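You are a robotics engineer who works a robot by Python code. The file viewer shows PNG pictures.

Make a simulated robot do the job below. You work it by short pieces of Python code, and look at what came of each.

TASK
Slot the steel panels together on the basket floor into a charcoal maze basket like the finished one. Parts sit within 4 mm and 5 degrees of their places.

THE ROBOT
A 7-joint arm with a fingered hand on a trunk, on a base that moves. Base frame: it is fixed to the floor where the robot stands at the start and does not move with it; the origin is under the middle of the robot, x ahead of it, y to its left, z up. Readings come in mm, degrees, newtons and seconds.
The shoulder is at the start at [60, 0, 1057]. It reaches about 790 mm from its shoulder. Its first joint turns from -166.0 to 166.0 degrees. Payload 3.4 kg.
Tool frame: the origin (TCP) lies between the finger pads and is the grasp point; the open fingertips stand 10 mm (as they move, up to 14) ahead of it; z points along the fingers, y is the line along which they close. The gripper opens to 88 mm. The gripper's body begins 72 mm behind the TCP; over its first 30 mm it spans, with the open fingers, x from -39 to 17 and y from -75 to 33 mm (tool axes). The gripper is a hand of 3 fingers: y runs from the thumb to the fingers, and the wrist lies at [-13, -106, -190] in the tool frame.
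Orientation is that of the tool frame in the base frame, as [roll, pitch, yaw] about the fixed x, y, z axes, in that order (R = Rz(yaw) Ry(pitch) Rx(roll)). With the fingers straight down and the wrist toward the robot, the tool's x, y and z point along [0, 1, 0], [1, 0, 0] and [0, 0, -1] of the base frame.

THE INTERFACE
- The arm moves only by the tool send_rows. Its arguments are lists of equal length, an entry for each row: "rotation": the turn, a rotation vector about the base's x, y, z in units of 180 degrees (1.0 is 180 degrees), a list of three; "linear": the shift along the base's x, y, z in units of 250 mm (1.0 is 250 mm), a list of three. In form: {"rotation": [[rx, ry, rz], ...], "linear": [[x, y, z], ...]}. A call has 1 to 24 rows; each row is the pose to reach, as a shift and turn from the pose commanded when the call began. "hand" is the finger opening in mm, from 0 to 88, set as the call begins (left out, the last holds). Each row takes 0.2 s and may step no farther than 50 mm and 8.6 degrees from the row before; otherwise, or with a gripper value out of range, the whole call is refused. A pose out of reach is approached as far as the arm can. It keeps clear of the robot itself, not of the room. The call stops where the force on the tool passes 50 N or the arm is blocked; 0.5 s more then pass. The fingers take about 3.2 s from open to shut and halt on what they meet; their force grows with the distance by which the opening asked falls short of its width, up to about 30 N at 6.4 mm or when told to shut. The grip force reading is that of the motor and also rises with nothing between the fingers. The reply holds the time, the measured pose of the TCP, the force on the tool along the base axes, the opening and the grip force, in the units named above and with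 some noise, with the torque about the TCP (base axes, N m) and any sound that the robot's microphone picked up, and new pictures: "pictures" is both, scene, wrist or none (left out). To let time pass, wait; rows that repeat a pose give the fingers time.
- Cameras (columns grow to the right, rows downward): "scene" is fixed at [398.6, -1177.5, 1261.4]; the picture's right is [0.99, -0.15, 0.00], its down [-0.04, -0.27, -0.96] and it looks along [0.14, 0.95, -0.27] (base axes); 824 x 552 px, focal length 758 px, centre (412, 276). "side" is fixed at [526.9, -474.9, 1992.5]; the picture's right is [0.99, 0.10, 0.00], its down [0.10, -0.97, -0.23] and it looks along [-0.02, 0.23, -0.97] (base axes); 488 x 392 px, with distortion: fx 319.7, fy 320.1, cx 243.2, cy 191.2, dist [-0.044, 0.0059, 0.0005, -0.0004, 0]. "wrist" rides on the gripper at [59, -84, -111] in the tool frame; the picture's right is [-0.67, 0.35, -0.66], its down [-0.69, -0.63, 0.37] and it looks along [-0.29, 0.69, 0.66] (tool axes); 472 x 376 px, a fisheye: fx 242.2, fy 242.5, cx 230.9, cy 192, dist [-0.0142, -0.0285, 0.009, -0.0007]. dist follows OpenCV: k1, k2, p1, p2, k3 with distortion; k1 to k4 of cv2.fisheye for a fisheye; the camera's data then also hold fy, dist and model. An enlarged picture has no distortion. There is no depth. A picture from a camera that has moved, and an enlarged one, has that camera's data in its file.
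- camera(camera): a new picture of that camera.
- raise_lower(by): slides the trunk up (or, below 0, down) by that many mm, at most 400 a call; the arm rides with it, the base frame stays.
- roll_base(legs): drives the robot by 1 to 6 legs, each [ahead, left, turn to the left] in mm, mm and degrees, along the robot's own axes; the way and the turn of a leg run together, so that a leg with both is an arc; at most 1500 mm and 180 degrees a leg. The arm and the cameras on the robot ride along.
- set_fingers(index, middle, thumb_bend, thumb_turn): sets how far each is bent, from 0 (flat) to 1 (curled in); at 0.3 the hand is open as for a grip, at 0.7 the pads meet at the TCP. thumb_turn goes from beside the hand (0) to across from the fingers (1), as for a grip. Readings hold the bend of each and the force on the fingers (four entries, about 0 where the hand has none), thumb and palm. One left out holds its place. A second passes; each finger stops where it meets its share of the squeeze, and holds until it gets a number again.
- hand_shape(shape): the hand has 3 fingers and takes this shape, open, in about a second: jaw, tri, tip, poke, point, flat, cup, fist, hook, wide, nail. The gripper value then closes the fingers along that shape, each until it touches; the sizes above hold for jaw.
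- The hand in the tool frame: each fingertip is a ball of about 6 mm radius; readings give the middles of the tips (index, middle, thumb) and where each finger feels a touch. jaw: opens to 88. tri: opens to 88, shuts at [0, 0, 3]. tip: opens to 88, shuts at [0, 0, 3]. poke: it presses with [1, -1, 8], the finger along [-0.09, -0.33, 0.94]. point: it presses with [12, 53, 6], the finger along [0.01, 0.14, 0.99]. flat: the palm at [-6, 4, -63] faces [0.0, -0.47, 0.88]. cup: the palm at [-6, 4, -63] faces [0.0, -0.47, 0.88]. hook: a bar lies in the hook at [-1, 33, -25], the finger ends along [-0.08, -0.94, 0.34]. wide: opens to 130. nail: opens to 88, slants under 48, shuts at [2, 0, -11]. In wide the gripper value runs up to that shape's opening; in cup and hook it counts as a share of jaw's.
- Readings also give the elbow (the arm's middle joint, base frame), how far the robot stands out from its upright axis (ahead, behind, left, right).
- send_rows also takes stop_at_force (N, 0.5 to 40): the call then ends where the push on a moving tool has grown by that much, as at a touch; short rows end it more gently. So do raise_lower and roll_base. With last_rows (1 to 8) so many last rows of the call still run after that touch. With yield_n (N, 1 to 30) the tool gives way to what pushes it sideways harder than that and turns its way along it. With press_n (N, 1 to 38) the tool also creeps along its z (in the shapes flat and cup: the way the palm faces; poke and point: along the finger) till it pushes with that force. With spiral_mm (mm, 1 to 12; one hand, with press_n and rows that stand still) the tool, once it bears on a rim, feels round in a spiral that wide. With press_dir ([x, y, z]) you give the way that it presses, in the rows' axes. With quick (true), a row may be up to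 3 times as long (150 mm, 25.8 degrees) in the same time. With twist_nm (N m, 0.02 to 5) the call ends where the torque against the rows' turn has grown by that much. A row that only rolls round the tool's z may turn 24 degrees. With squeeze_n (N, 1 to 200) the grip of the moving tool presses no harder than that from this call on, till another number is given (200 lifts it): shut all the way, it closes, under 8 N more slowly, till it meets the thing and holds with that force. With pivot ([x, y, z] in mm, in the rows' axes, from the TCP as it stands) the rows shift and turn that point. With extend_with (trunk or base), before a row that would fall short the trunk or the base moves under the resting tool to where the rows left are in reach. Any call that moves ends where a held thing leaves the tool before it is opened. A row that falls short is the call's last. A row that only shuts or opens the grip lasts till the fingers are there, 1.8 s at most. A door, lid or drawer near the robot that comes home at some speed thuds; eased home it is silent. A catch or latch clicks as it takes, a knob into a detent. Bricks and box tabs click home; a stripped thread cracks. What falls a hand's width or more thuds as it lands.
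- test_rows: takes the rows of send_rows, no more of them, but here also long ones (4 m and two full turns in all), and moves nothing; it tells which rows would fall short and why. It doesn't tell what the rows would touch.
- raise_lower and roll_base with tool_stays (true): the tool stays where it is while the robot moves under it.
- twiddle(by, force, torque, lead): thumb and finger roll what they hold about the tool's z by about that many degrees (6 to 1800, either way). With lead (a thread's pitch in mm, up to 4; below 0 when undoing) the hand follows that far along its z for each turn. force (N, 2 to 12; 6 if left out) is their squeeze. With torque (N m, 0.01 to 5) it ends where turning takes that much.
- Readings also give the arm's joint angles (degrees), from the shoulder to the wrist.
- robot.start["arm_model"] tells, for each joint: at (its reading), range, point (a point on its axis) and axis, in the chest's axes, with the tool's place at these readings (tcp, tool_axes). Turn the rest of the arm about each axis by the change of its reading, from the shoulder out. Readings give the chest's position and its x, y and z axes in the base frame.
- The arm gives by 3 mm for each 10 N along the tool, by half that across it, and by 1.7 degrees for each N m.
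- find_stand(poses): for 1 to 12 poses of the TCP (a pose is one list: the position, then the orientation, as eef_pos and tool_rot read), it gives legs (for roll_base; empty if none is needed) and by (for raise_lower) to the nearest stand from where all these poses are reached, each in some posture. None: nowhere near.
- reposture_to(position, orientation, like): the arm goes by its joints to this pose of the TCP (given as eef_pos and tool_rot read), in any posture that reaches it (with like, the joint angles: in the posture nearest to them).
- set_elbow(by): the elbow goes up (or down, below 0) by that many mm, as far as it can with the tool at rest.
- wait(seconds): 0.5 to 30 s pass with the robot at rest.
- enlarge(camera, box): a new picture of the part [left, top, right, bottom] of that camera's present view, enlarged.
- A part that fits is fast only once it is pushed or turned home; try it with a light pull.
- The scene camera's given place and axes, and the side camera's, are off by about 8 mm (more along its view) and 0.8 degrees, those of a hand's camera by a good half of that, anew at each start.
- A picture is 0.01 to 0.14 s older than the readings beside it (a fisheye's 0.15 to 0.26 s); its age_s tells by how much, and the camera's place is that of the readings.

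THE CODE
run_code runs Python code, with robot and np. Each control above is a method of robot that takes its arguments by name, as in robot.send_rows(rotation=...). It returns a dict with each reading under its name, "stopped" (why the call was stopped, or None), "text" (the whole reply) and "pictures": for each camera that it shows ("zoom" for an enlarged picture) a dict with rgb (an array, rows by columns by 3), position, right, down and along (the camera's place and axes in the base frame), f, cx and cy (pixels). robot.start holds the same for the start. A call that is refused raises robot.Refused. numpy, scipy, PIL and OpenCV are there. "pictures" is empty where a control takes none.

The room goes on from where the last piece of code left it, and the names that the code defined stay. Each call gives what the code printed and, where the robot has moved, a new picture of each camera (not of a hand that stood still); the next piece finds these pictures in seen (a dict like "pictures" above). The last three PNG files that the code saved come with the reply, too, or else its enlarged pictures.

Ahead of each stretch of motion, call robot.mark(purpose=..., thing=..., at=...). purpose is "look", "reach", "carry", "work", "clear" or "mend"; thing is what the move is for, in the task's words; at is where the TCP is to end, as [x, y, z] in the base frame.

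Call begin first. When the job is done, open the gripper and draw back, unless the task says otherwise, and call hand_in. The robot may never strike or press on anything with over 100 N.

Request:
begin()

```text
The code runs in /workdir/runs/start0.
time_s: 0.0
eef_pos: [172.5, -330.3, 1162.8]
tool_rot: [180.0, 0.0, 90.0]
force: [0.1, 0.9, -0.1]
wrist_torque: [0.0, -0.04, 0.01]
gripper_width: 87.9
grasp_force: 0.0
shape: jaw
bend: [0.3, 0.3, 0.3, 0.97]
finger forces: [0.1, 0.1, 0.0, 0.0, 0.1, 0.1]
fingertips: [[5.3, 49.5, 1.9], [-9.3, 50.3, 3.3], [0.0, -49.5, 1.1]]
joint angles: [-15.7, -33.8, -74.3, 90.3, -0.4, 80.1, -61.4]
elbow: [-60.6, -69.1, 1279.1]
trunk travel left (down, up): [-530.0, 60.0]
robot x, y, heading: [-1.7, -3.0, 0.0]
stands out: [245.0, 245.0, 239.0, 391.0]
chest position: [-0.5, -0.1, 1055.6]
chest axes: [[1.0, 0.0, 0.0011], [0.0, 1.0, 0.0], [-0.0011, 0.0, 1.0]]
at 0 s; pictures: scene, wrist, side
```

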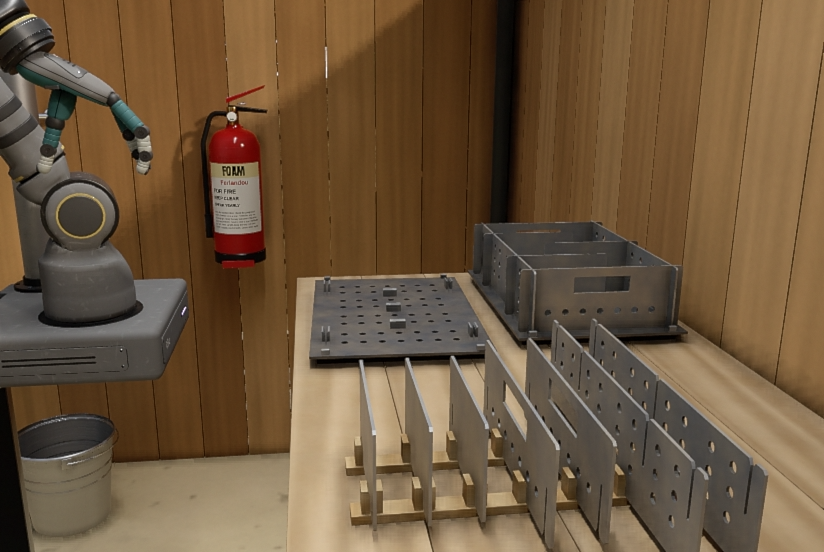

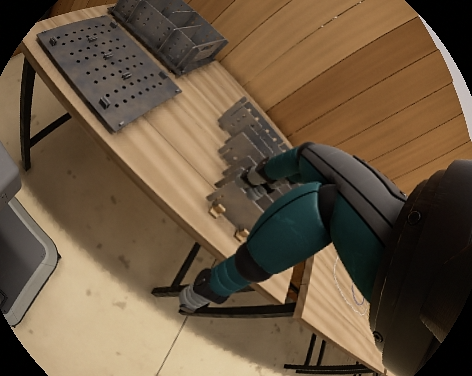

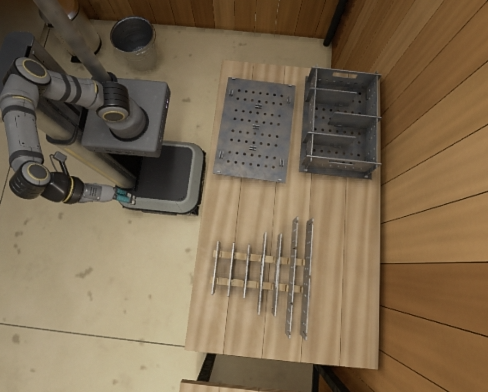

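```python
from PIL import Image
import cv2, json
print(robot.start.keys())
print(robot.start['arm_model'])
for k,p in robot.start['pictures'].items():
    print(k,{a:(b if a!='rgb' else b.shape) for a,b in p.items()})
def zoom(cam,box,name):
    r=robot.enlarge(camera=cam,box=box)
    p=r['pictures']['zoom']
    Image.fromarray(p['rgb']).save(name)
    return p
z1=zoom('scene',[460,200,700,360],'z1.png')
z2=zoom('side',[290,55,395,190],'z2.png')
z3=zoom('side',[205,65,305,190],'z3.png')
print({a:(b if a!='rgb' else b.shape) for a,b in z1.items()})
```

```text
dict_keys(['stopped', 'text', 'time_s', 'eef_pos', 'tool_rot', 'force', 'wrist_torque', 'gripper_width', 'grasp_force', 'shape', 'bend', 'finger forces', 'fingertips', 'joint angles', 'elbow', 'trunk travel left (down, up)', 'robot x, y, heading', 'stands out', 'chest position', 'chest axes', 'pictures', 'arm_model'])
{'at': [-15.67, -33.76, -74.3, 90.26, -0.44, 80.1, -61.43], 'range': [[-164.0, 164.0], [-84.0, 118.0], [-147.0, 147.0], [2.0, 147.0], [-164.0, 164.0], [-115.0, 115.0], [-172.0, 172.0]], 'point': [[61.0, 0.0, -153.2], [61.1, 0.0, 0.3], [19.4, -11.7, 65.3], [-61.6, -68.8, 222.0], [-32.2, -160.1, 265.1], [69.0, -342.9, 295.9], [111.1, -342.9, 240.0]], 'axis': [[-0.0011, 0.0, -1.0], [-0.2701, 0.9628, 0.0003], [-0.5342, -0.1501, 0.8319], [0.6981, 0.4767, 0.5343], [0.4793, -0.8654, 0.146], [0.7021, 0.4779, 0.5279], [0.6012, -0.0006, -0.7991]], 'slides': [False, False, False, False, False, False, False], 'tcp': [174.8, -330.3, 106.0], 'tool_axes': [[0.0007, 1.0, -0.0002], [1.0, -0.0007, -0.0008], [-0.0008, -0.0002, -1.0]]}
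scene {'position': array([  398.6, -1177.5,  1261.4]), 'right': array([ 0.9887, -0.15  ,  0.    ]), 'down': array([-0.0405, -0.2672, -0.9628]), 'along': array([ 0.1444,  0.9519, -0.2702]), 'f': 757.6, 'cx': 412.0, 'cy': 276.0, 'age_s': 0.078, 'rgb': (552, 824, 3)}
wrist {'position': array([  87.9, -271.5, 1272.9]), 'right': array([ 0.3457, -0.6694,  0.6576]), 'down': array([-0.6298, -0.6851, -0.3662]), 'along': array([ 0.6956, -0.2875, -0.6584]), 'f': 242.2, 'cx': 230.9, 'cy': 192.0, 'fy': 242.5, 'dist': array([-0.0142, -0.0285,  0.009 , -0.0007]), 'model': 'fisheye', 'age_s': 0.238, 'rgb': (376, 472, 3)}
side {'position': array([ 526.9, -474.9, 1992.5]), 'right': array([0.9947, 0.1031, 0.    ]), 'down': array([ 0.1004, -0.9685, -0.2279]), 'along': array([-0.0235,  0.2267, -0.9737]), 'f': 319.7, 'cx': 243.2, 'cy': 191.2, 'fy': 320.1, 'dist': array([-0.044 ,  0.0059,  0.0005, -0.0004,  0.    ]), 'model': 'radial', 'age_s': 0.069, 'rgb': (392, 488, 3)}
{'position': array([  398.6, -1177.5,  1261.4]), 'right': array([ 0.9887, -0.15  ,  0.    ]), 'down': array([-0.0405, -0.2672, -0.9628]), 'along': array([ 0.1444,  0.9519, -0.2702]), 'f': 2601.0, 'cx': -164.8, 'cy': 262.3, 'age_s': 0.078, 'rgb': (552, 824, 3)}
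at 0 s; pictures: z1.png, z2.png, z3.png
```

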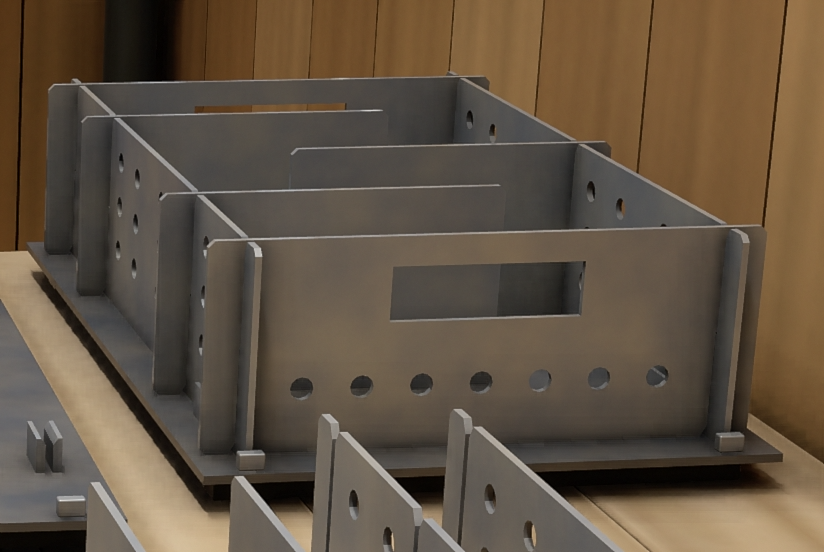

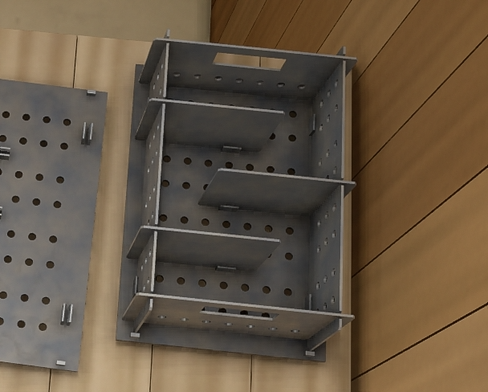

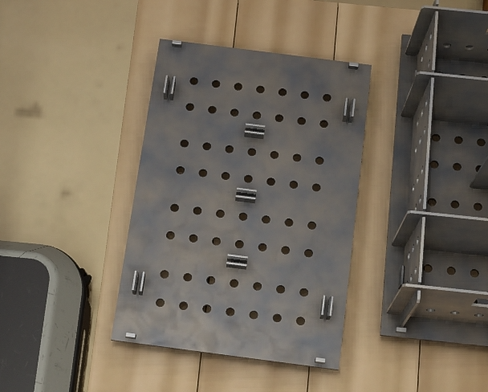

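```python
z4=zoom('scene',[330,300,790,552],'z4.png')
z5=zoom('side',[195,205,330,350],'z5.png')
z6=zoom('scene',[300,255,500,385],'z6.png')
```

```text
at 0 s; pictures: z4.png, z5.png, z6.png
```

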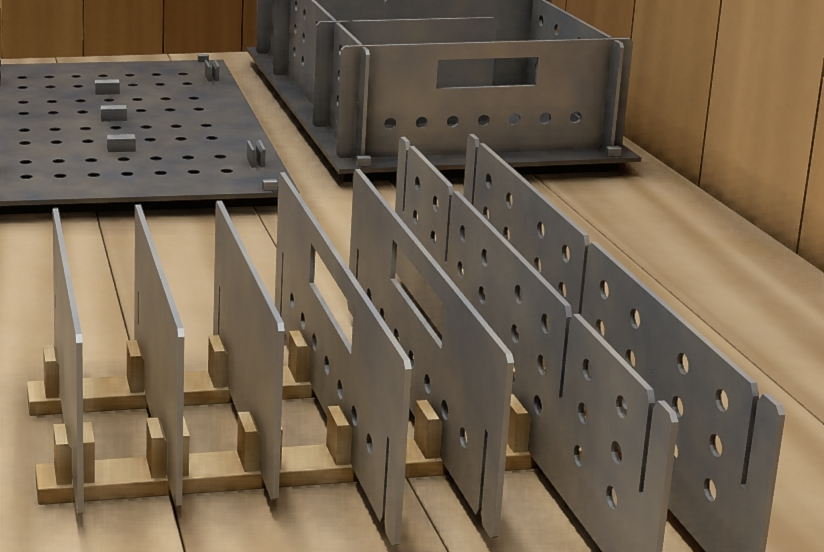

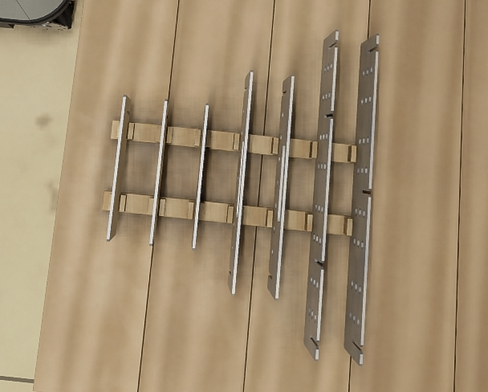

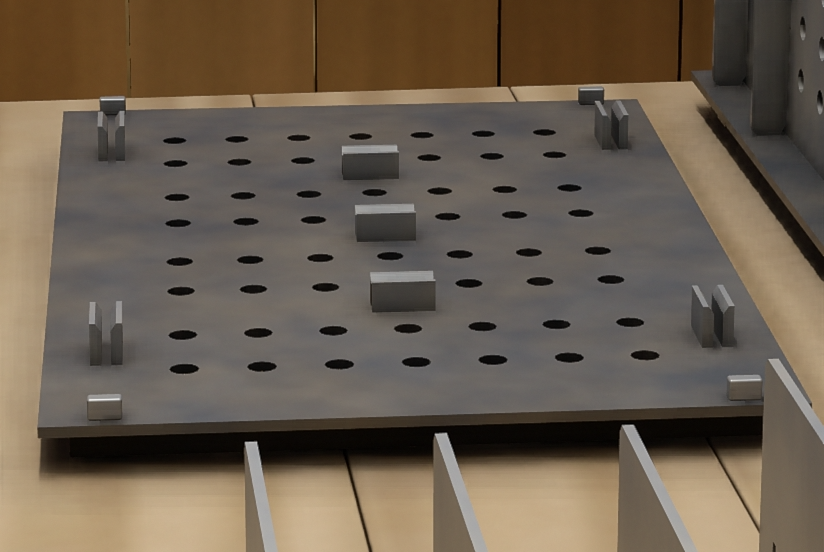

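```python
z7=zoom('scene',[335,340,515,545],'z7.png')
z8=zoom('side',[203,230,263,305],'z8.png')
z9=zoom('scene',[470,305,790,552],'z9.png')
```

```text
at 0 s; pictures: z7.png, z8.png, z9.png
```

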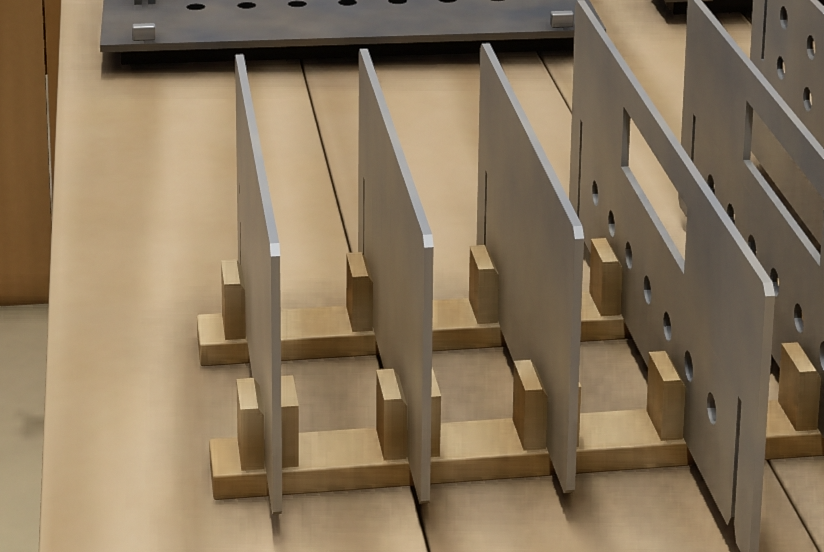

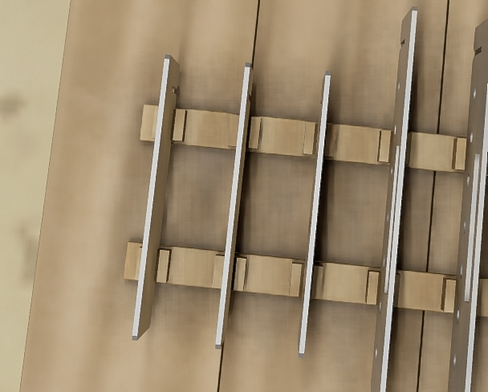

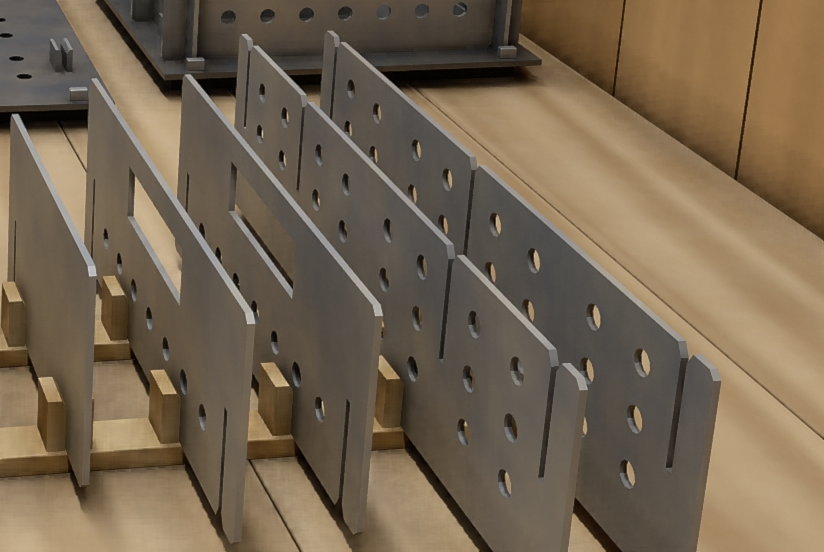

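```python
import time, pickle
def getzoom(cam,box):
    r=robot.enlarge(camera=cam,box=[float(b) for b in box])
    return r['pictures']['zoom']
F={'scene':757.6*6,'side':319.7*6}
def mosaic(cam,box,n=1):
    W,H={'scene':(824,552),'side':(488,392)}[cam]
    w,h=W/6,H/6
    nx=int(np.ceil((box[2]-box[0]-w)/(w*0.9)))+1; ny=int(np.ceil((box[3]-box[1]-h)/(h*0.9)))+1
    xs=np.linspace(box[0],box[2]-w,max(nx,1)); ys=np.linspace(box[1],box[3]-h,max(ny,1))
    tiles=[getzoom(cam,[x,y,x+w,y+h]) for y in ys for x in xs for _ in range(n)]
    f=F[cam]
    x0=min(-t['cx']/t['f'] for t in tiles); x1=max((t['rgb'].shape[1]-t['cx'])/t['f'] for t in tiles)
    y0=min(-t['cy']/t['f'] for t in tiles); y1=max((t['rgb'].shape[0]-t['cy'])/t['f'] for t in tiles)
    cx=-x0*f; cy=-y0*f
    MW,MH=int((x1-x0)*f),int((y1-y0)*f)
    acc=np.zeros((MH,MW,3),np.float32); wt=np.zeros((MH,MW),np.float32)
    for t in tiles:
        s=f/t['f']
        M=np.array([[s,0,(0.5-t['cx'])*s+cx-0.5],[0,s,(0.5-t['cy'])*s+cy-0.5]])
        m=np.ones(t['rgb'].shape[:2],np.float32); m[:2]=0;m[-2:]=0;m[:,:2]=0;m[:,-2:]=0
        mm=cv2.warpAffine(m,M,(MW,MH))
        acc+=cv2.warpAffine(t['rgb'].astype(np.float32),M,(MW,MH),flags=cv2.INTER_CUBIC,borderMode=cv2.BORDER_REPLICATE)*mm[...,None]; wt+=mm
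    img=np.clip(acc/np.maximum(wt,1e-3)[...,None],0,255).astype(np.uint8)
    return {'rgb':img,'f':f,'cx':cx,'cy':cy,'cam':cam,'t0':{a:b for a,b in tiles[0].items() if a!='rgb'}}
t=time.time()
MS=mosaic('scene',[280,205,800,552])
MT=mosaic('side',[180,50,395,375])
print(time.time()-t)
for m in (MS,MT): print(m['rgb'].shape,m['f'],m['cx'],m['cy'],m['t0'])
Image.fromarray(MS['rgb']).save('MS.png');Image.fromarray(MT['rgb']).save('MT.png')
pickle.dump((MS,MT),open('mos0.pkl','wb'))
```

```text
28.51661467552185
(2082, 3120, 3) 4545.6 792.1174260257399 426.1156075980015 {'position': array([  398.6, -1177.5,  1261.4]), 'right': array([ 0.9887, -0.15  ,  0.    ]), 'down': array([-0.0405, -0.2672, -0.9628]), 'along': array([ 0.1444,  0.9519, -0.2702]), 'f': 4545.5, 'cx': 792.1, 'cy': 426.0, 'age_s': 0.078}
(1990, 1324, 3) 1918.1999999999998 388.4231298366294 862.6408771740304 {'position': array([ 526.9, -474.9, 1992.5]), 'right': array([0.9947, 0.1031, 0.    ]), 'down': array([ 0.1004, -0.9685, -0.2279]), 'along': array([-0.0235,  0.2267, -0.9737]), 'f': 1882.5, 'cx': 378.1, 'cy': 839.1, 'age_s': 0.069}
at 0 s; pictures: MT.png
```

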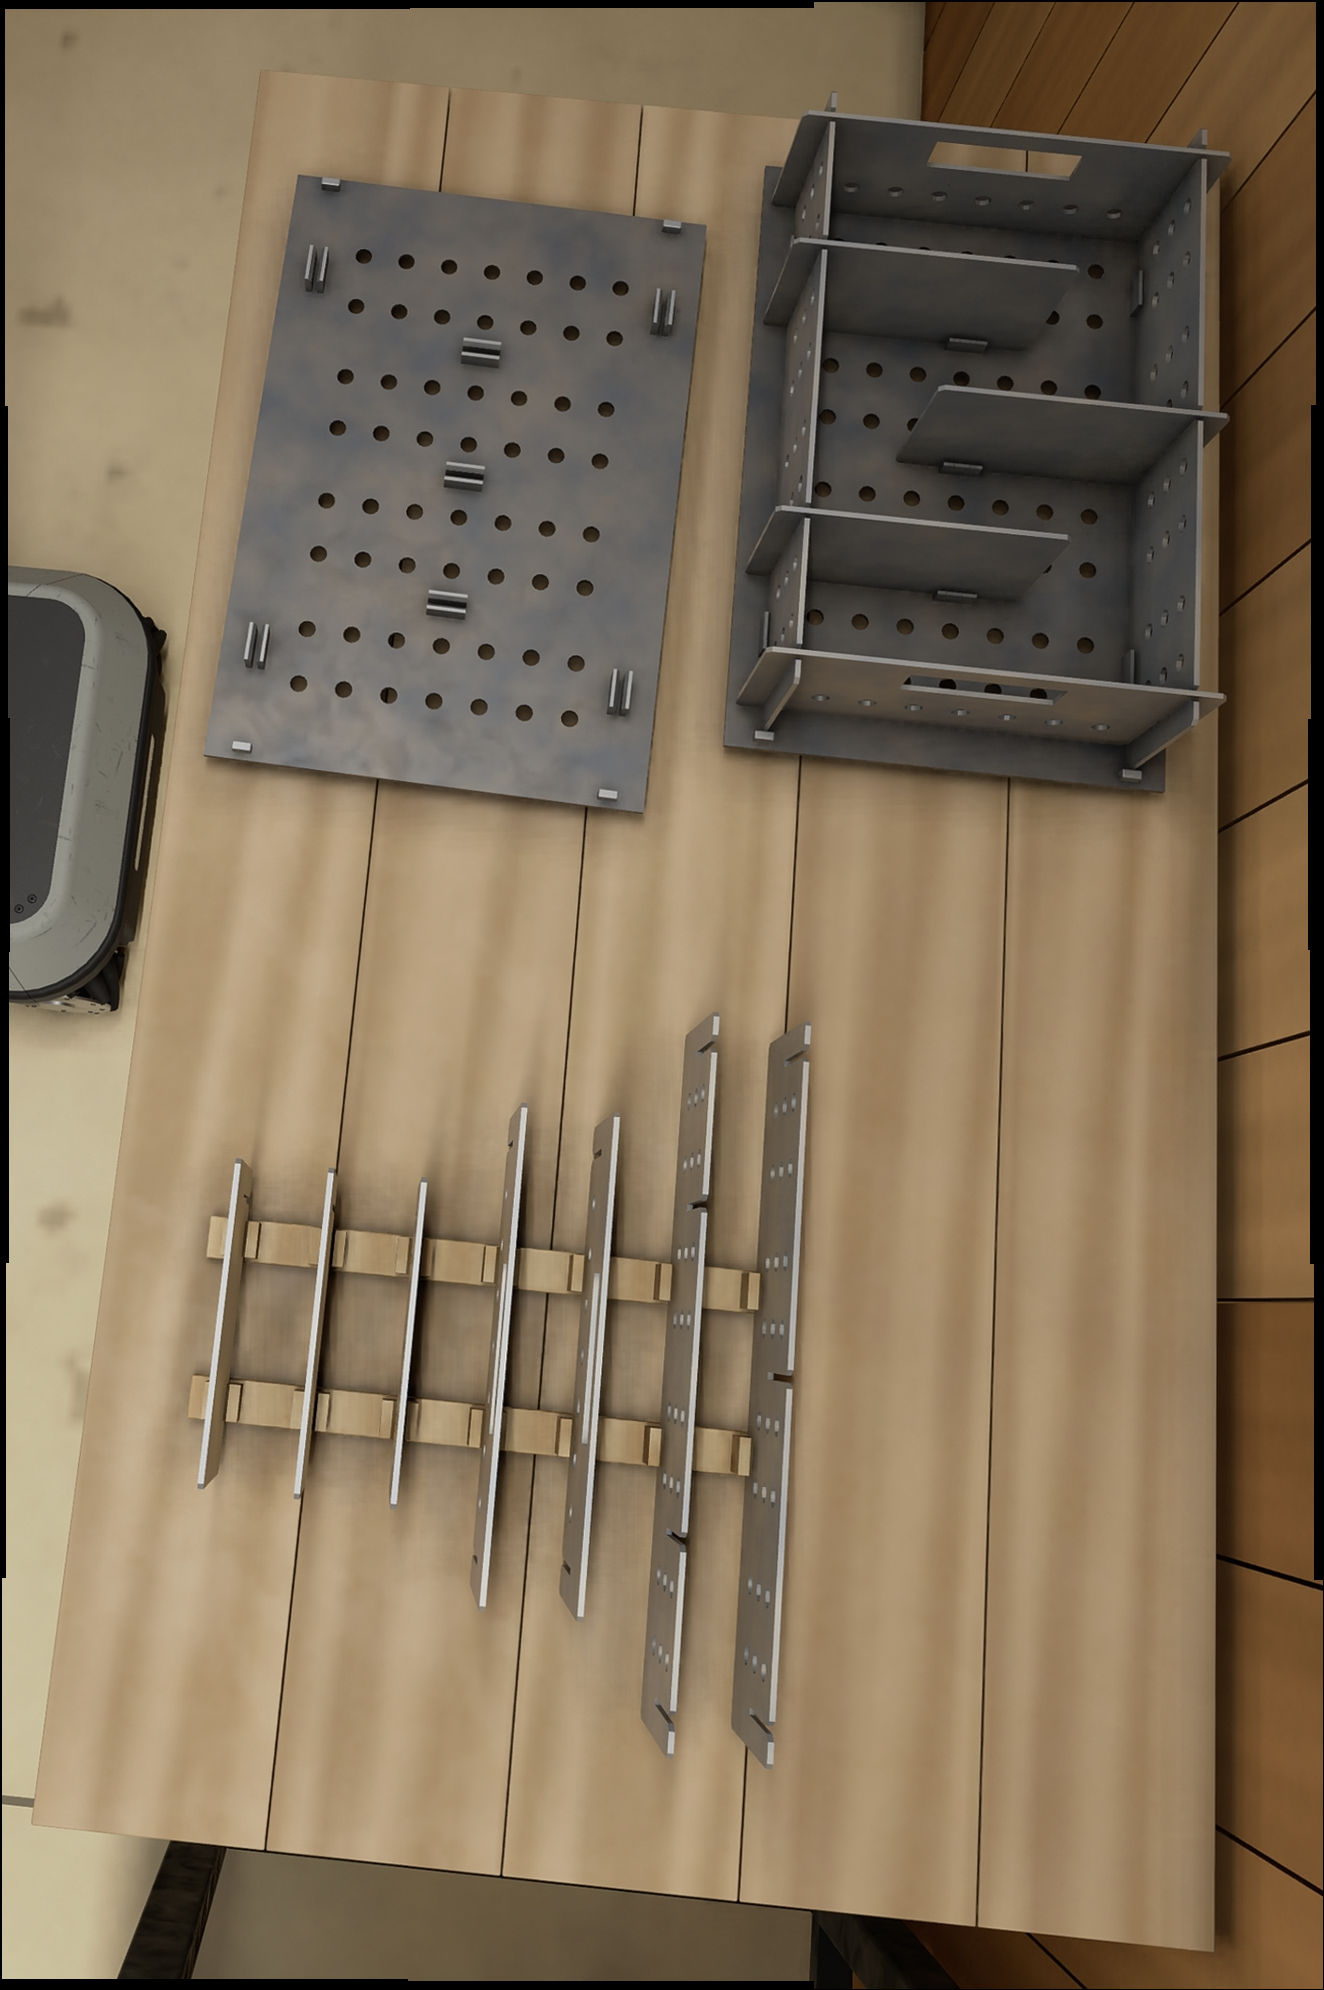

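View /workdir/runs/start0/MS.png

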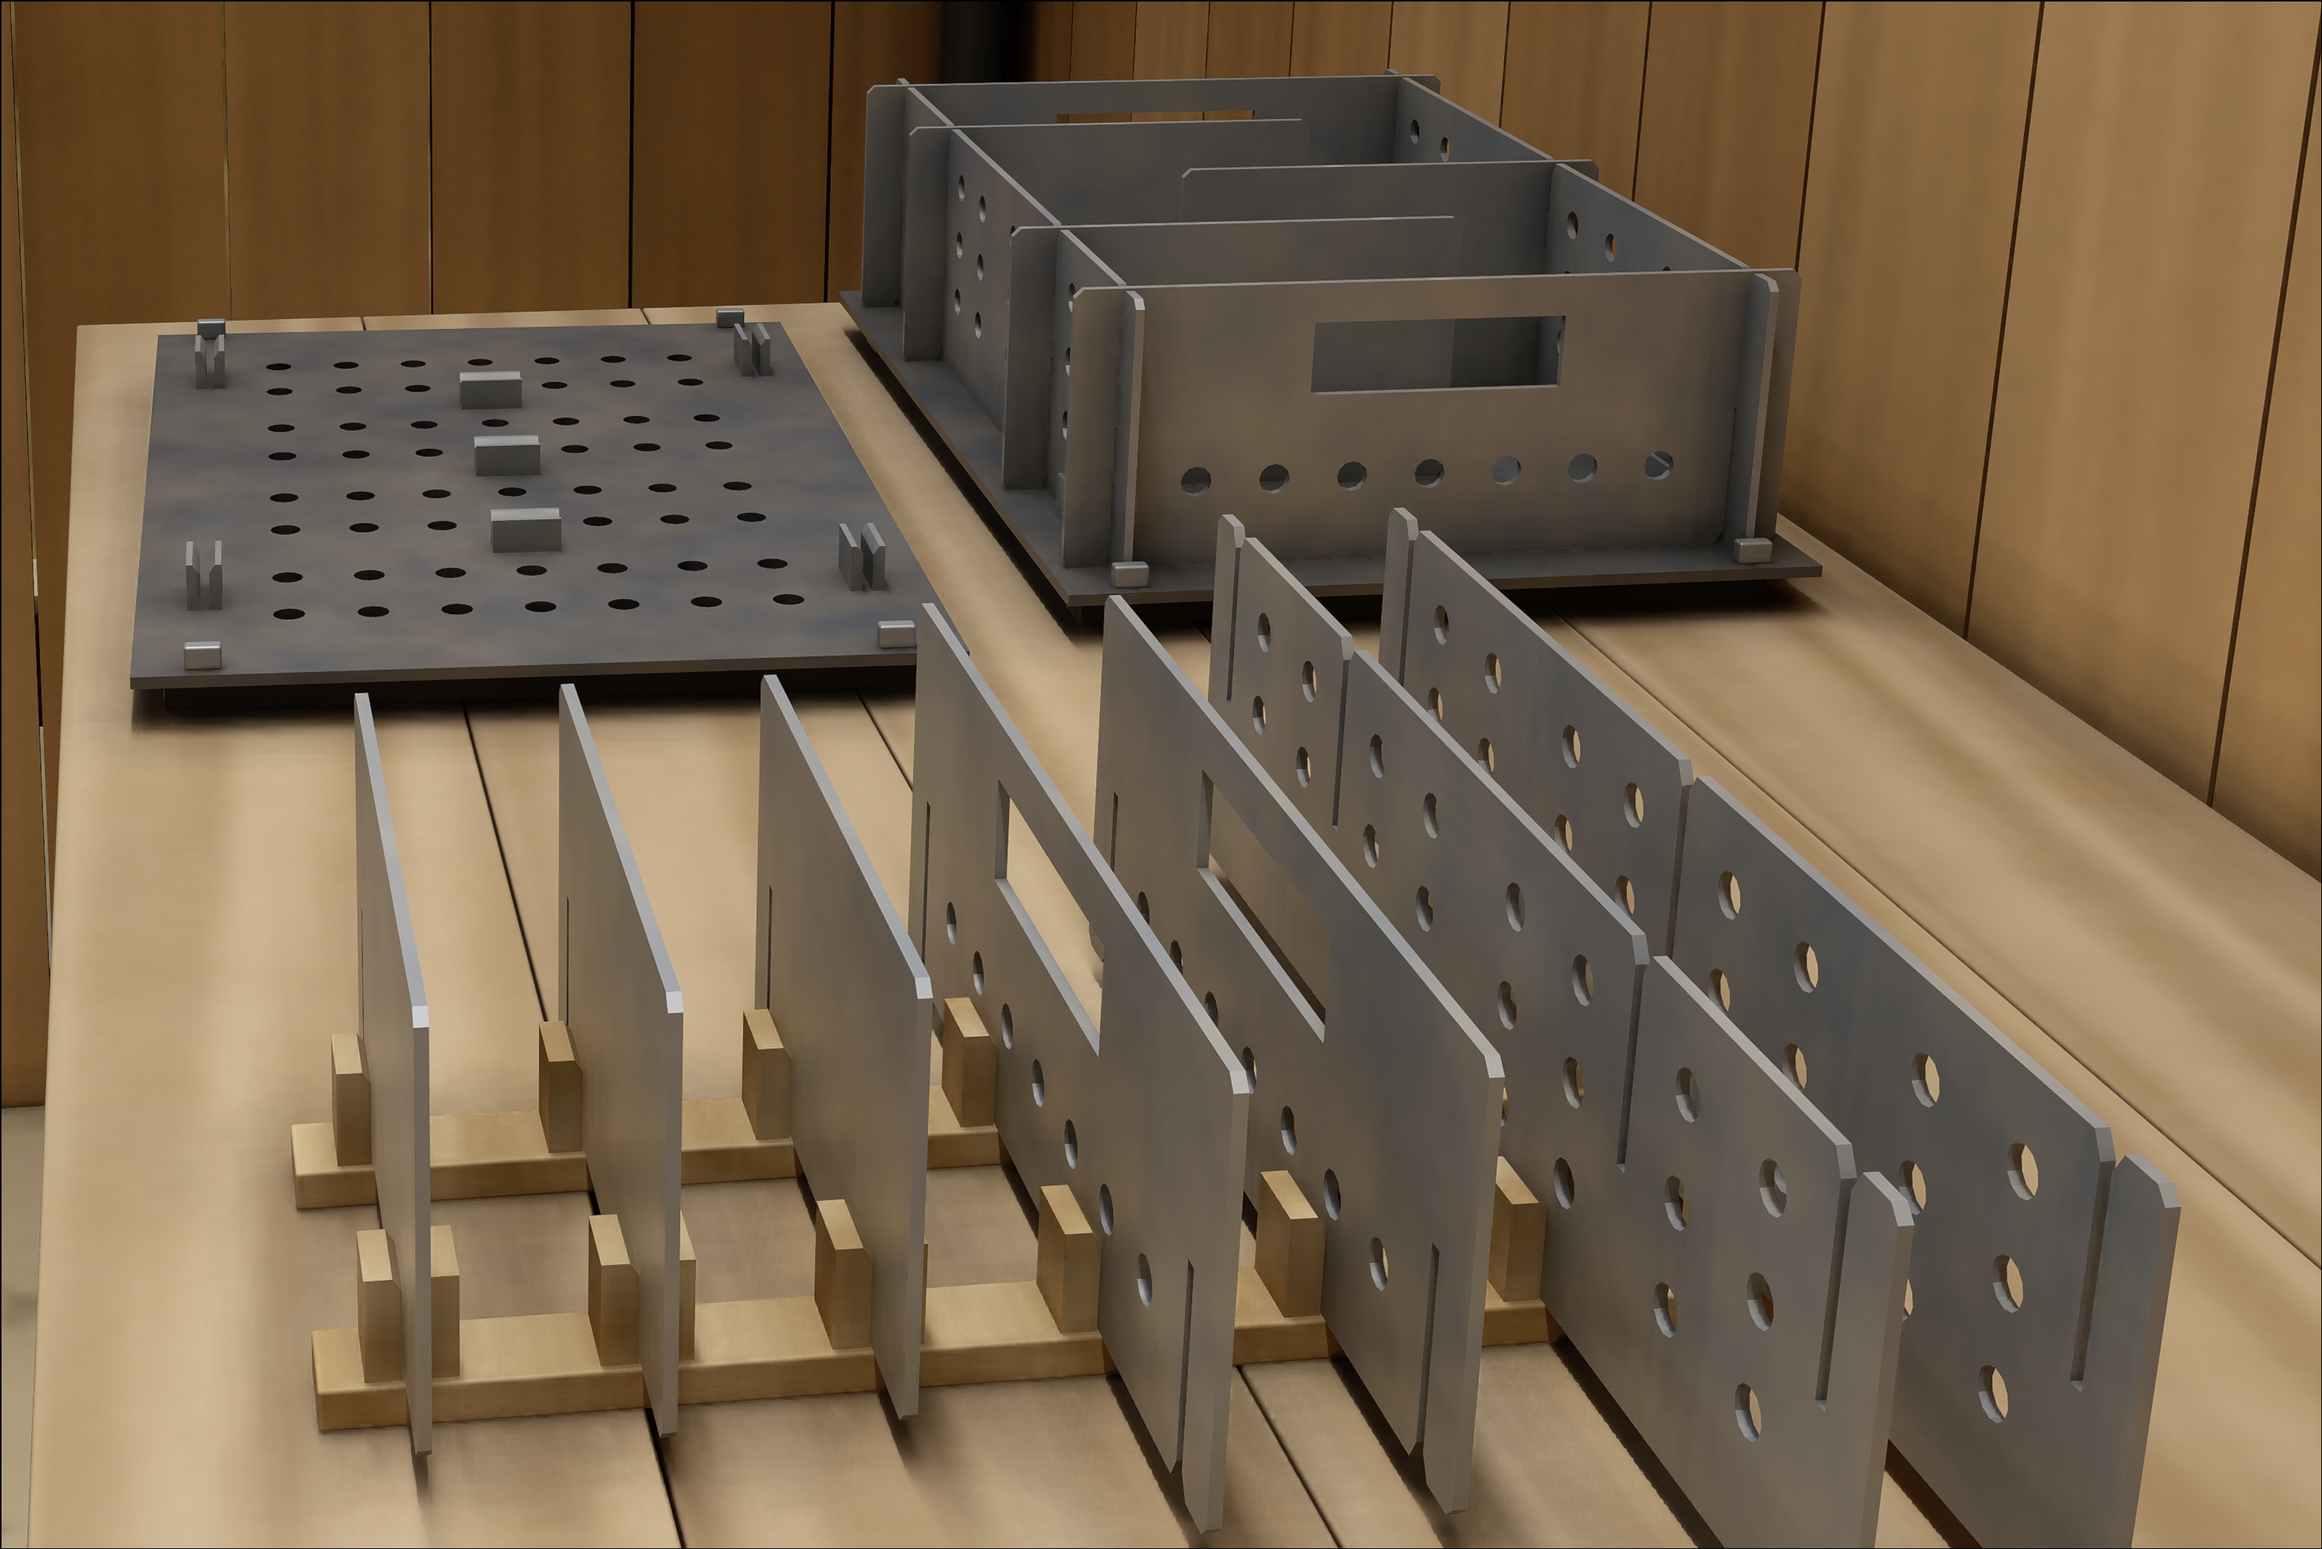

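```python
from scipy.spatial.transform import Rotation as Rot
from scipy.optimize import least_squares
np.set_printoptions(precision=2,suppress=True,linewidth=160)
def orth(p):
    R=np.array([p['right'],p['down'],p['along']]); U,_,V=np.linalg.svd(R); return U@V
CAM0={k:(orth(robot.start['pictures'][k]),np.array(robot.start['pictures'][k]['position'],float)) for k in ('scene','side')}
CAM=dict(CAM0)
def nrm(m,uv): uv=np.array(uv,float); return (uv-[m['cx'],m['cy']])/m['f']
def ray(cam,n,C=None):
    R,p=(C or CAM)[cam]; d=R.T@np.array([n[0],n[1],1.]); return p,d/np.linalg.norm(d)
def tri(ns,nt,C=None):
    A=np.zeros((3,3));b=np.zeros(3);rs=[ray('scene',ns,C),ray('side',nt,C)]
    for p,d in rs:
        P=np.eye(3)-np.outer(d,d);A+=P;b+=P@p
    X=np.linalg.solve(A,b)
    n=np.cross(rs[0][1],rs[1][1]);n/=np.linalg.norm(n)
    return X,(rs[0][0]-rs[1][0])@n
k=3120/2350
pts={'fl_nearleft':((132,686),(205,755)),'fl_farleft':((160,339),(298,175)),'fl_farright':((789,325),(707,225)),
'b1_far':((366,702),(238,1162)),'b1_near':((425,1018),(202,1483)),
'b2_far':((574,693),(332,1172)),'b2_near':((682,1004),(298,1493)),
'b3_far':((779,684),(424,1182)),'b3_near':((934,989),(394,1503)),
'e1_far':((939,611),(524,1107)),'e1_near':((1253,1084),(483,1606)),
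'e2_far':((1129,603),(617,1117)),'e2_near':((1511,1068),(581,1616)),
's1_far':((1243,521),(716,1017)),'s1_near':((1923,1214),(671,1753)),
's2_far':((1416,514),(808,1026)),'s2_near':((2192,1196),(770,1763)),
'tab_farleft':((78,330),(261,70)),
'fin_e_nl':((1096,292),(771,648)),'fin_e_nr':((1816,272),(1221,696))}
for n,(a,b) in pts.items():
    print(n,*tri(nrm(MS,np.array(a)*k),nrm(MT,b)))
```

```text
fl_nearleft [ 392.86 -156.62  860.15] -24.59096787783311
fl_farleft [408.68 244.42 860.61] -33.394852346400384
fl_farright [680.9  237.63 855.56] -34.53464356775603
b1_far [ 448.76 -406.54  950.77] -20.96328911648847
b1_near [ 448.07 -571.99  950.63] -16.908533166590953
b2_far [ 499.43 -407.    949.94] -20.778137435963604
b2_near [ 498.44 -572.43  949.82] -17.74286176458637
b3_far [ 549.57 -407.69  949.3 ] -21.752514145488096
b3_near [ 548.78 -572.88  949.28] -18.647228669417363
e1_far [ 600.31 -362.55  948.56] -23.389756502878992
e1_near [ 599.02 -618.91  948.48] -18.357679340038572
e2_far [ 651.03 -363.12  947.85] -23.639239346410218
e2_near [ 649.62 -619.25  947.74] -18.989819848448132
s1_far [ 701.74 -303.29  947.26] -25.195643024679146
s1_near [ 699.74 -680.26  947.25] -18.7316919316871
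s2_far [ 752.47 -303.31  946.42] -25.362801036131067
s2_near [ 750.17 -680.61  946.41] -19.602306055530317
tab_farleft [372.99 333.59 841.49] -34.869193932810205
fin_e_nl [720.18 -89.95 955.94] -29.676182146065102
fin_e_nr [978.45 -92.46 951.57] -32.18360318650148
at 0 s; pictures: none, as the robot has not moved
```

```python
HS0=mosaic('scene',[0,20,170,190])
HT0=mosaic('side',[60,160,141.4,225.4])
Image.fromarray(HS0['rgb']).save('a.png');Image.fromarray(HT0['rgb']).resize((1000,800),Image.BICUBIC).save('b.png')
r=robot.camera(camera='wrist'); print(r.keys()); print(r['text'])
```

```text
dict_keys(['stopped', 'text', 'taken', 'pictures'])
taken
at 0 s; pictures: a.png, b.png
```

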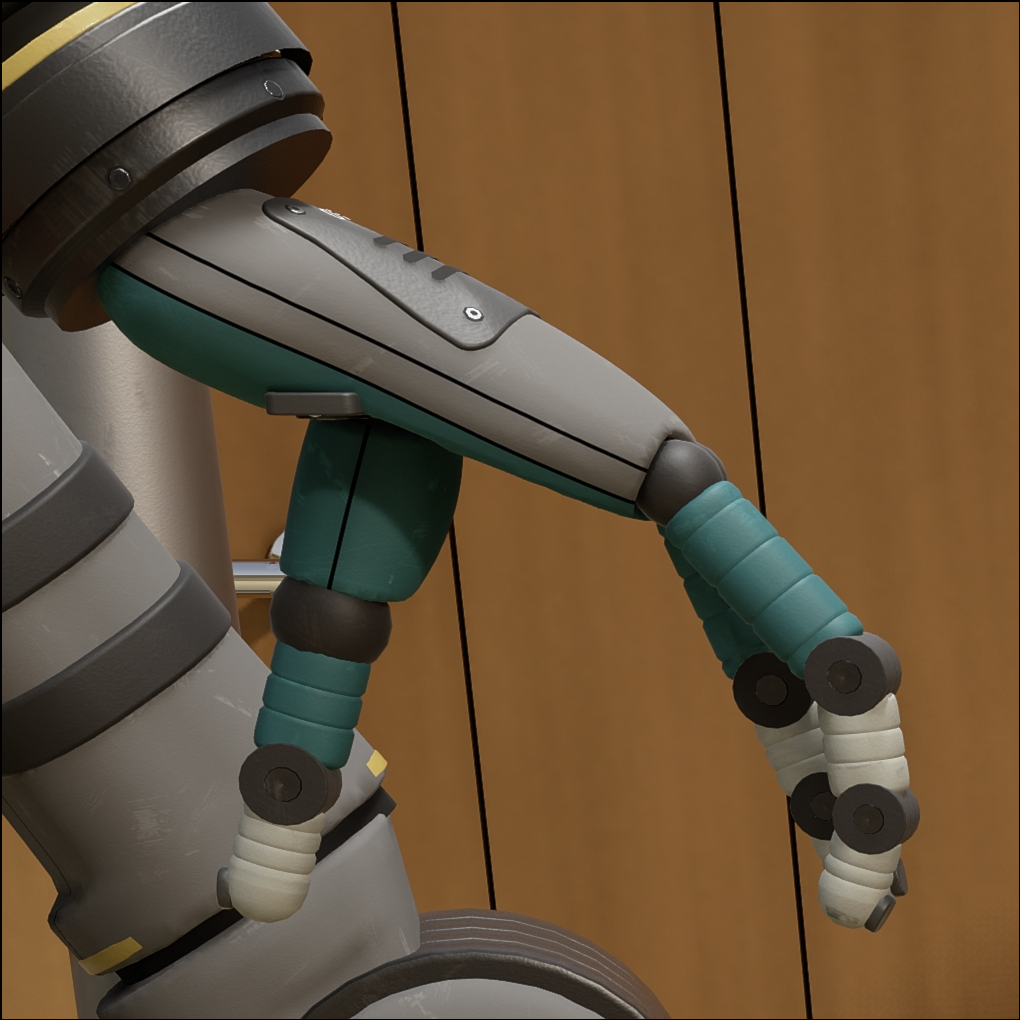

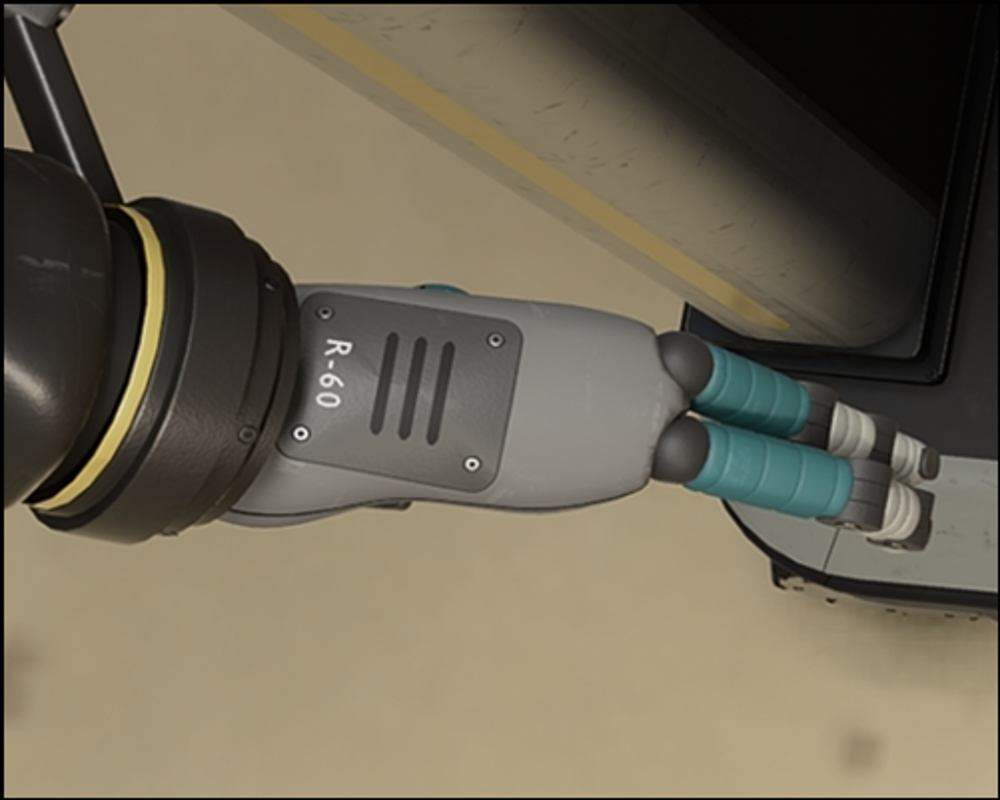

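```python
def gray(m):
    if 'g' not in m: m['g']=cv2.cvtColor(m['rgb'],cv2.COLOR_RGB2GRAY).astype(np.float32)
    return m['g']
def blob(m,uv,rx,ry,ch=2):
    u,v=uv
    for it in range(3):
        x0,y0=int(round(u-rx)),int(round(v-ry))
        P=m['rgb'][y0:y0+2*ry,x0:x0+2*rx,ch].astype(float)
        bg=np.median(np.r_[P[0],P[-1],P[:,0],P[:,-1]]); fg=np.percentile(P,14)
        w=np.clip(((bg-P)/(bg-fg)-0.3)/0.4,0,1)
        yy,xx=np.mgrid[:2*ry,:2*rx]
        u=x0+0.5+(w*xx).sum()/w.sum(); v=y0+0.5+(w*yy).sum()/w.sum()
    return np.array([u,v])
rowsT=[((363,256),(620,288)),((356,306),(614,338)),((345,376),(606,409)),((337,428),(600,461)),((326,500),(591,534)),((318,553),(585,588)),((307,629),(576,663)),((298,683),(569,718))]
rowsS=[((282,371),(687,362)),((283,396),(698,387)),((284,433),(715,423)),((286,462),(727,451)),((287,504),(746,492)),((289,536),(760,523)),((290,584),(781,570)),((292,621),(798,607))]
holes=[]
skipS={(0,3),(1,3),(2,3),(3,3),(5,3)}
for i in range(8):
    for j in range(7):
        a,b=np.array(rowsT[i],float); t=blob(MT,a+(b-a)*j/6,13,13)
        if (i,j)!=(1,3) : holes.append(('side',i,j,nrm(MT,t)))
        a,b=np.array(rowsS[i],float)*k; s=j/6; s=s+0.022*s*(1-s)
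        if (i,j) not in skipS: holes.append(('scene',i,j,nrm(MS,blob(MS,a+(b-a)*s,28,11))))
def Rz(a): a=np.radians(a); return np.array([[np.cos(a),-np.sin(a),0],[np.sin(a),np.cos(a),0],[0,0,1]])
def Rtool(r): return Rot.from_euler('xyz',r['tool_rot'],degrees=True).as_matrix()
def cams(P):
    return {c:(CAM0[c][0]@Rot.from_rotvec(np.radians(P[c][:3])).as_matrix().T,CAM0[c][1]+P[c][3:6]) for c in ('scene','side')}
def proj(C,X):
    R,p=C; q=(np.asarray(X)-p)@R.T; return q[...,:2]/q[...,2:]
def solve(P,free,fun,**kw):
    P={a:np.array(b,float) for a,b in P.items()}
    sz=[P[a].size for a in free]
    def un(x):
        Q=dict(P);o=0
        for a,s in zip(free,sz): Q[a]=x[o:o+s].reshape(P[a].shape);o+=s
        return Q
    x0=np.concatenate([P[a].ravel() for a in free])
    def jac(x):
        f0=fun(un(x)); J=np.empty((len(f0),len(x)))
        for i in range(len(x)):
            y=x.copy();y[i]+=1e-4;J[:,i]=(fun(un(y))-f0)/1e-4
        return J
    s=least_squares(lambda x:fun(un(x)),x0,jac=jac,x_scale='jac',**kw)
    try: sd=un(np.sqrt(np.diag(np.linalg.pinv(s.jac.T@s.jac))))
    except Exception: sd=None
    return un(s.x),s,sd
P={'scene':np.zeros(6),'side':np.zeros(6),'floor':[535,40,858,-2],'rows':[145,110,60,25],'pitch':[28.],'fdim':[136,200],
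   'rack':[600,-490,949,0,50],'hl':[82,128,188],'dy':np.zeros(7),'dx':np.zeros(7)}
names=['b1','b2','b3','e1','e2','s1','s2']; kind=[0,0,0,1,1,2,2]
R0=Rtool(robot.start);p0=np.array(robot.start['eef_pos']);tips=np.array(robot.start['fingertips'])@R0.T+p0
sT=HT0['rgb'].shape[1]/1000,HT0['rgb'].shape[0]/800
handobs=[('scene',tips[2],nrm(HS0,(268,884))),('scene',tips[1],nrm(HS0,(851,895))),('side',tips[0],nrm(HT0,(908*sT[0],457*sT[1])))]
def f1(P):
    C=cams(P);res=[]
    Rf=Rz(P['floor'][3]);pf=P['floor'][:3]
    ys=np.r_[P['rows'],-P['rows'][::-1]]
    for c,i,j,n in holes:
        res.append((proj(C[c],pf+Rf@[(j-3)*P['pitch'][0],ys[i],0])-n)*F[c]/0.5)
    def both(nm,X):
        a,b=pts[nm];res.append((proj(C['scene'],X)-nrm(MS,np.array(a)*k))*F['scene']/1.5);res.append((proj(C['side'],X)-nrm(MT,b))*F['side']/1.5)
    for nm,s in (('fl_nearleft',(-1,-1)),('fl_farleft',(-1,1)),('fl_farright',(1,1))): both(nm,pf+Rf@np.r_[P['fdim']*s,0])
    Rr=Rz(P['rack'][3])
    for i,nm in enumerate(names):
        for e,s in (('_far',1),('_near',-1)):
            both(nm+e,P['rack'][:3]+Rr@[(i-3)*P['rack'][4]+P['dx'][i],s*P['hl'][kind[i]]+P['dy'][i],0])
    res+= [P['dx']/0.5,P['dy']/1]
    for c in ('scene','side'): res+=[P[c][:3]/0.6,P[c][3:]/7]
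    for c,X,n in handobs: res.append((proj(C[c],X)-n)*850/1.0)
    return np.concatenate(res)
P,s,sd=solve(P,list(P),f1)
for a in P: print(a,P[a],sd[a])
print(np.std(s.fun), s.fun[-6:], np.abs(s.fun).max())
```

```text
scene [ 0.19 -0.35  0.72 -4.84  7.63  3.69] [0.03 0.02 0.3  4.49 4.39 0.92]
side [-0.07 -0.29 -0.43  1.48  0.99  6.88] [0.12 0.08 0.3  2.31 2.64 4.31]
floor [532.58  40.49 868.2   -2.18] [2.75 2.99 1.72 0.3 ]
rows [147.78 111.6   61.34  25.14] [0.81 0.62 0.34 0.16]
pitch [28.11] [0.15]
fdim [135.35 201.1 ] [0.73 1.2 ]
rack [ 596.18 -488.58  959.41   -0.21   50.18] [2.23 2.44 1.31 0.3  0.28]
hl [ 82.34 127.42 187.39] [0.47 0.69 0.99]
dy [ 0.18  0.    0.03 -0.1  -0.09 -0.01 -0.01] [0.49 0.48 0.48 0.47 0.47 0.47 0.48]
dx [ 0.02 -0.   -0.03 -0.03  0.04  0.05 -0.04] [0.36 0.3  0.26 0.25 0.27 0.31 0.37]
0.22536305203044174 [ 0.14 -0.15  0.42  0.13 -0.69 -0.16] 1.2053281497415522
at 0 s; pictures: none, as the robot has not moved
```

```python
def f1b(P): return np.r_[f1(P),(P['pitch'][0]-28)/0.02,(P['rack'][4]-50)/0.03]
P,s,sd=solve(P,list(P),f1b)
for a in P: print(a,P[a])
CAM=cams(P)
def rect(m,O,U,V,ur,vr,s=4,C=None,grid=10):
    u=np.arange(ur[0]*s,ur[1]*s)/s+0.5/s; v=(np.arange(vr[0]*s,vr[1]*s)/s+0.5/s)[::-1]
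    X=np.array(O)+u[None,:,None]*np.array(U)+v[:,None,None]*np.array(V)
    q=proj(C or CAM[m['cam']],X)*m['f']+[m['cx']-0.5,m['cy']-0.5]
    im=cv2.remap(m['rgb'],q[...,0].astype(np.float32),q[...,1].astype(np.float32),cv2.INTER_CUBIC)
    im=np.ascontiguousarray(im)
    if grid:
        for a in np.arange(np.ceil(ur[0]/grid)*grid,ur[1],grid):
            x=int(round((a-ur[0])*s)); cv2.line(im,(x,0),(x,8),(255,255,0),1);cv2.line(im,(x,im.shape[0]-8),(x,im.shape[0]),(255,255,0),1); cv2.putText(im,'%d'%a,(x-10,20),0,0.35,(255,255,0),1)
        for a in np.arange(np.ceil(vr[0]/grid)*grid,vr[1],grid):
            y=int(round((vr[1]-a)*s)); cv2.line(im,(0,y),(8,y),(255,255,0),1); cv2.putText(im,'%d'%a,(10,y+4),0,0.35,(255,255,0),1)
    return im
def save(im,n): Image.fromarray(im).save(n)
Rr=Rz(P['rack'][3]);Z=np.array([0,0,1.])
def rk(i,dx=0): return P['rack'][:3]+Rr@[(i-3)*50+dx,0,0]
def onplane(m,uv,O,N,C=None):
    p,d=ray(m['cam'],nrm(m,uv),C); return p+d*((np.array(O)-p)@N)/(d@N)
for uv in ((417,1019),(433,1018)): print(onplane(MS,np.array(uv)*k,rk(0),Z))
a=rect(MS,rk(5,-1.5),Rr[:,1],Z,(-200,200),(-110,10))
b=rect(MS,rk(3,-1.5),Rr[:,1],Z,(-200,200),(-120,10))
c=rect(MS,rk(2,-1.5),Rr[:,1],Z,(-200,200),(-120,10))
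save(np.vstack([a,b,c]),'a.png')
for n in ('tab_farleft','fin_e_nl','fin_e_nr'):
    a,b=pts[n];print(n,*tri(nrm(MS,np.array(a)*k),nrm(MT,b)))
A=tri(nrm(MS,np.array(pts['fin_e_nl'][0])*k),nrm(MT,pts['fin_e_nl'][1]))[0];B=tri(nrm(MS,np.array(pts['fin_e_nr'][0])*k),nrm(MT,pts['fin_e_nr'][1]))[0]
U=(B-A)*[1,1,0];U/=np.linalg.norm(U);V=np.cross(Z,U)
Rf=Rz(P['floor'][3]);pf=P['floor'][:3]
save(np.hstack([rect(MT,pf+[0,0,14],Rf[:,0],Rf[:,1],(-145,145),(-210,210),3),rect(MT,(A+B)/2+V*172.2,U,V,(-145,145),(-210,210),3)]),'b.png')
```

```text
scene [ 0.19 -0.35  0.74 -5.31 10.61  3.4 ]
side [-0.08 -0.28 -0.41  0.44  1.7   3.86]
floor [531.23  38.96 869.34  -2.16]
rows [147.21 111.17  61.1   25.04]
pitch [28.]
fdim [134.85 200.31]
rack [ 594.76 -488.06  960.22   -0.19   50.  ]
hl [ 82.03 126.94 186.69]
dy [ 0.18  0.    0.03 -0.1  -0.09 -0.01 -0.01]
dx [ 0.03  0.   -0.03 -0.03  0.04  0.05 -0.05]
[ 442.91 -569.63  960.22]
[ 446.   -569.6   960.22]
tab_farleft [368.17 333.21 849.88] 0.1861171619361323
fin_e_nl [712.84 -90.73 969.34] -0.6712130633527339
fin_e_nr [966.6  -94.65 969.54] -1.4112463459127922
at 0 s; pictures: a.png, b.png
```

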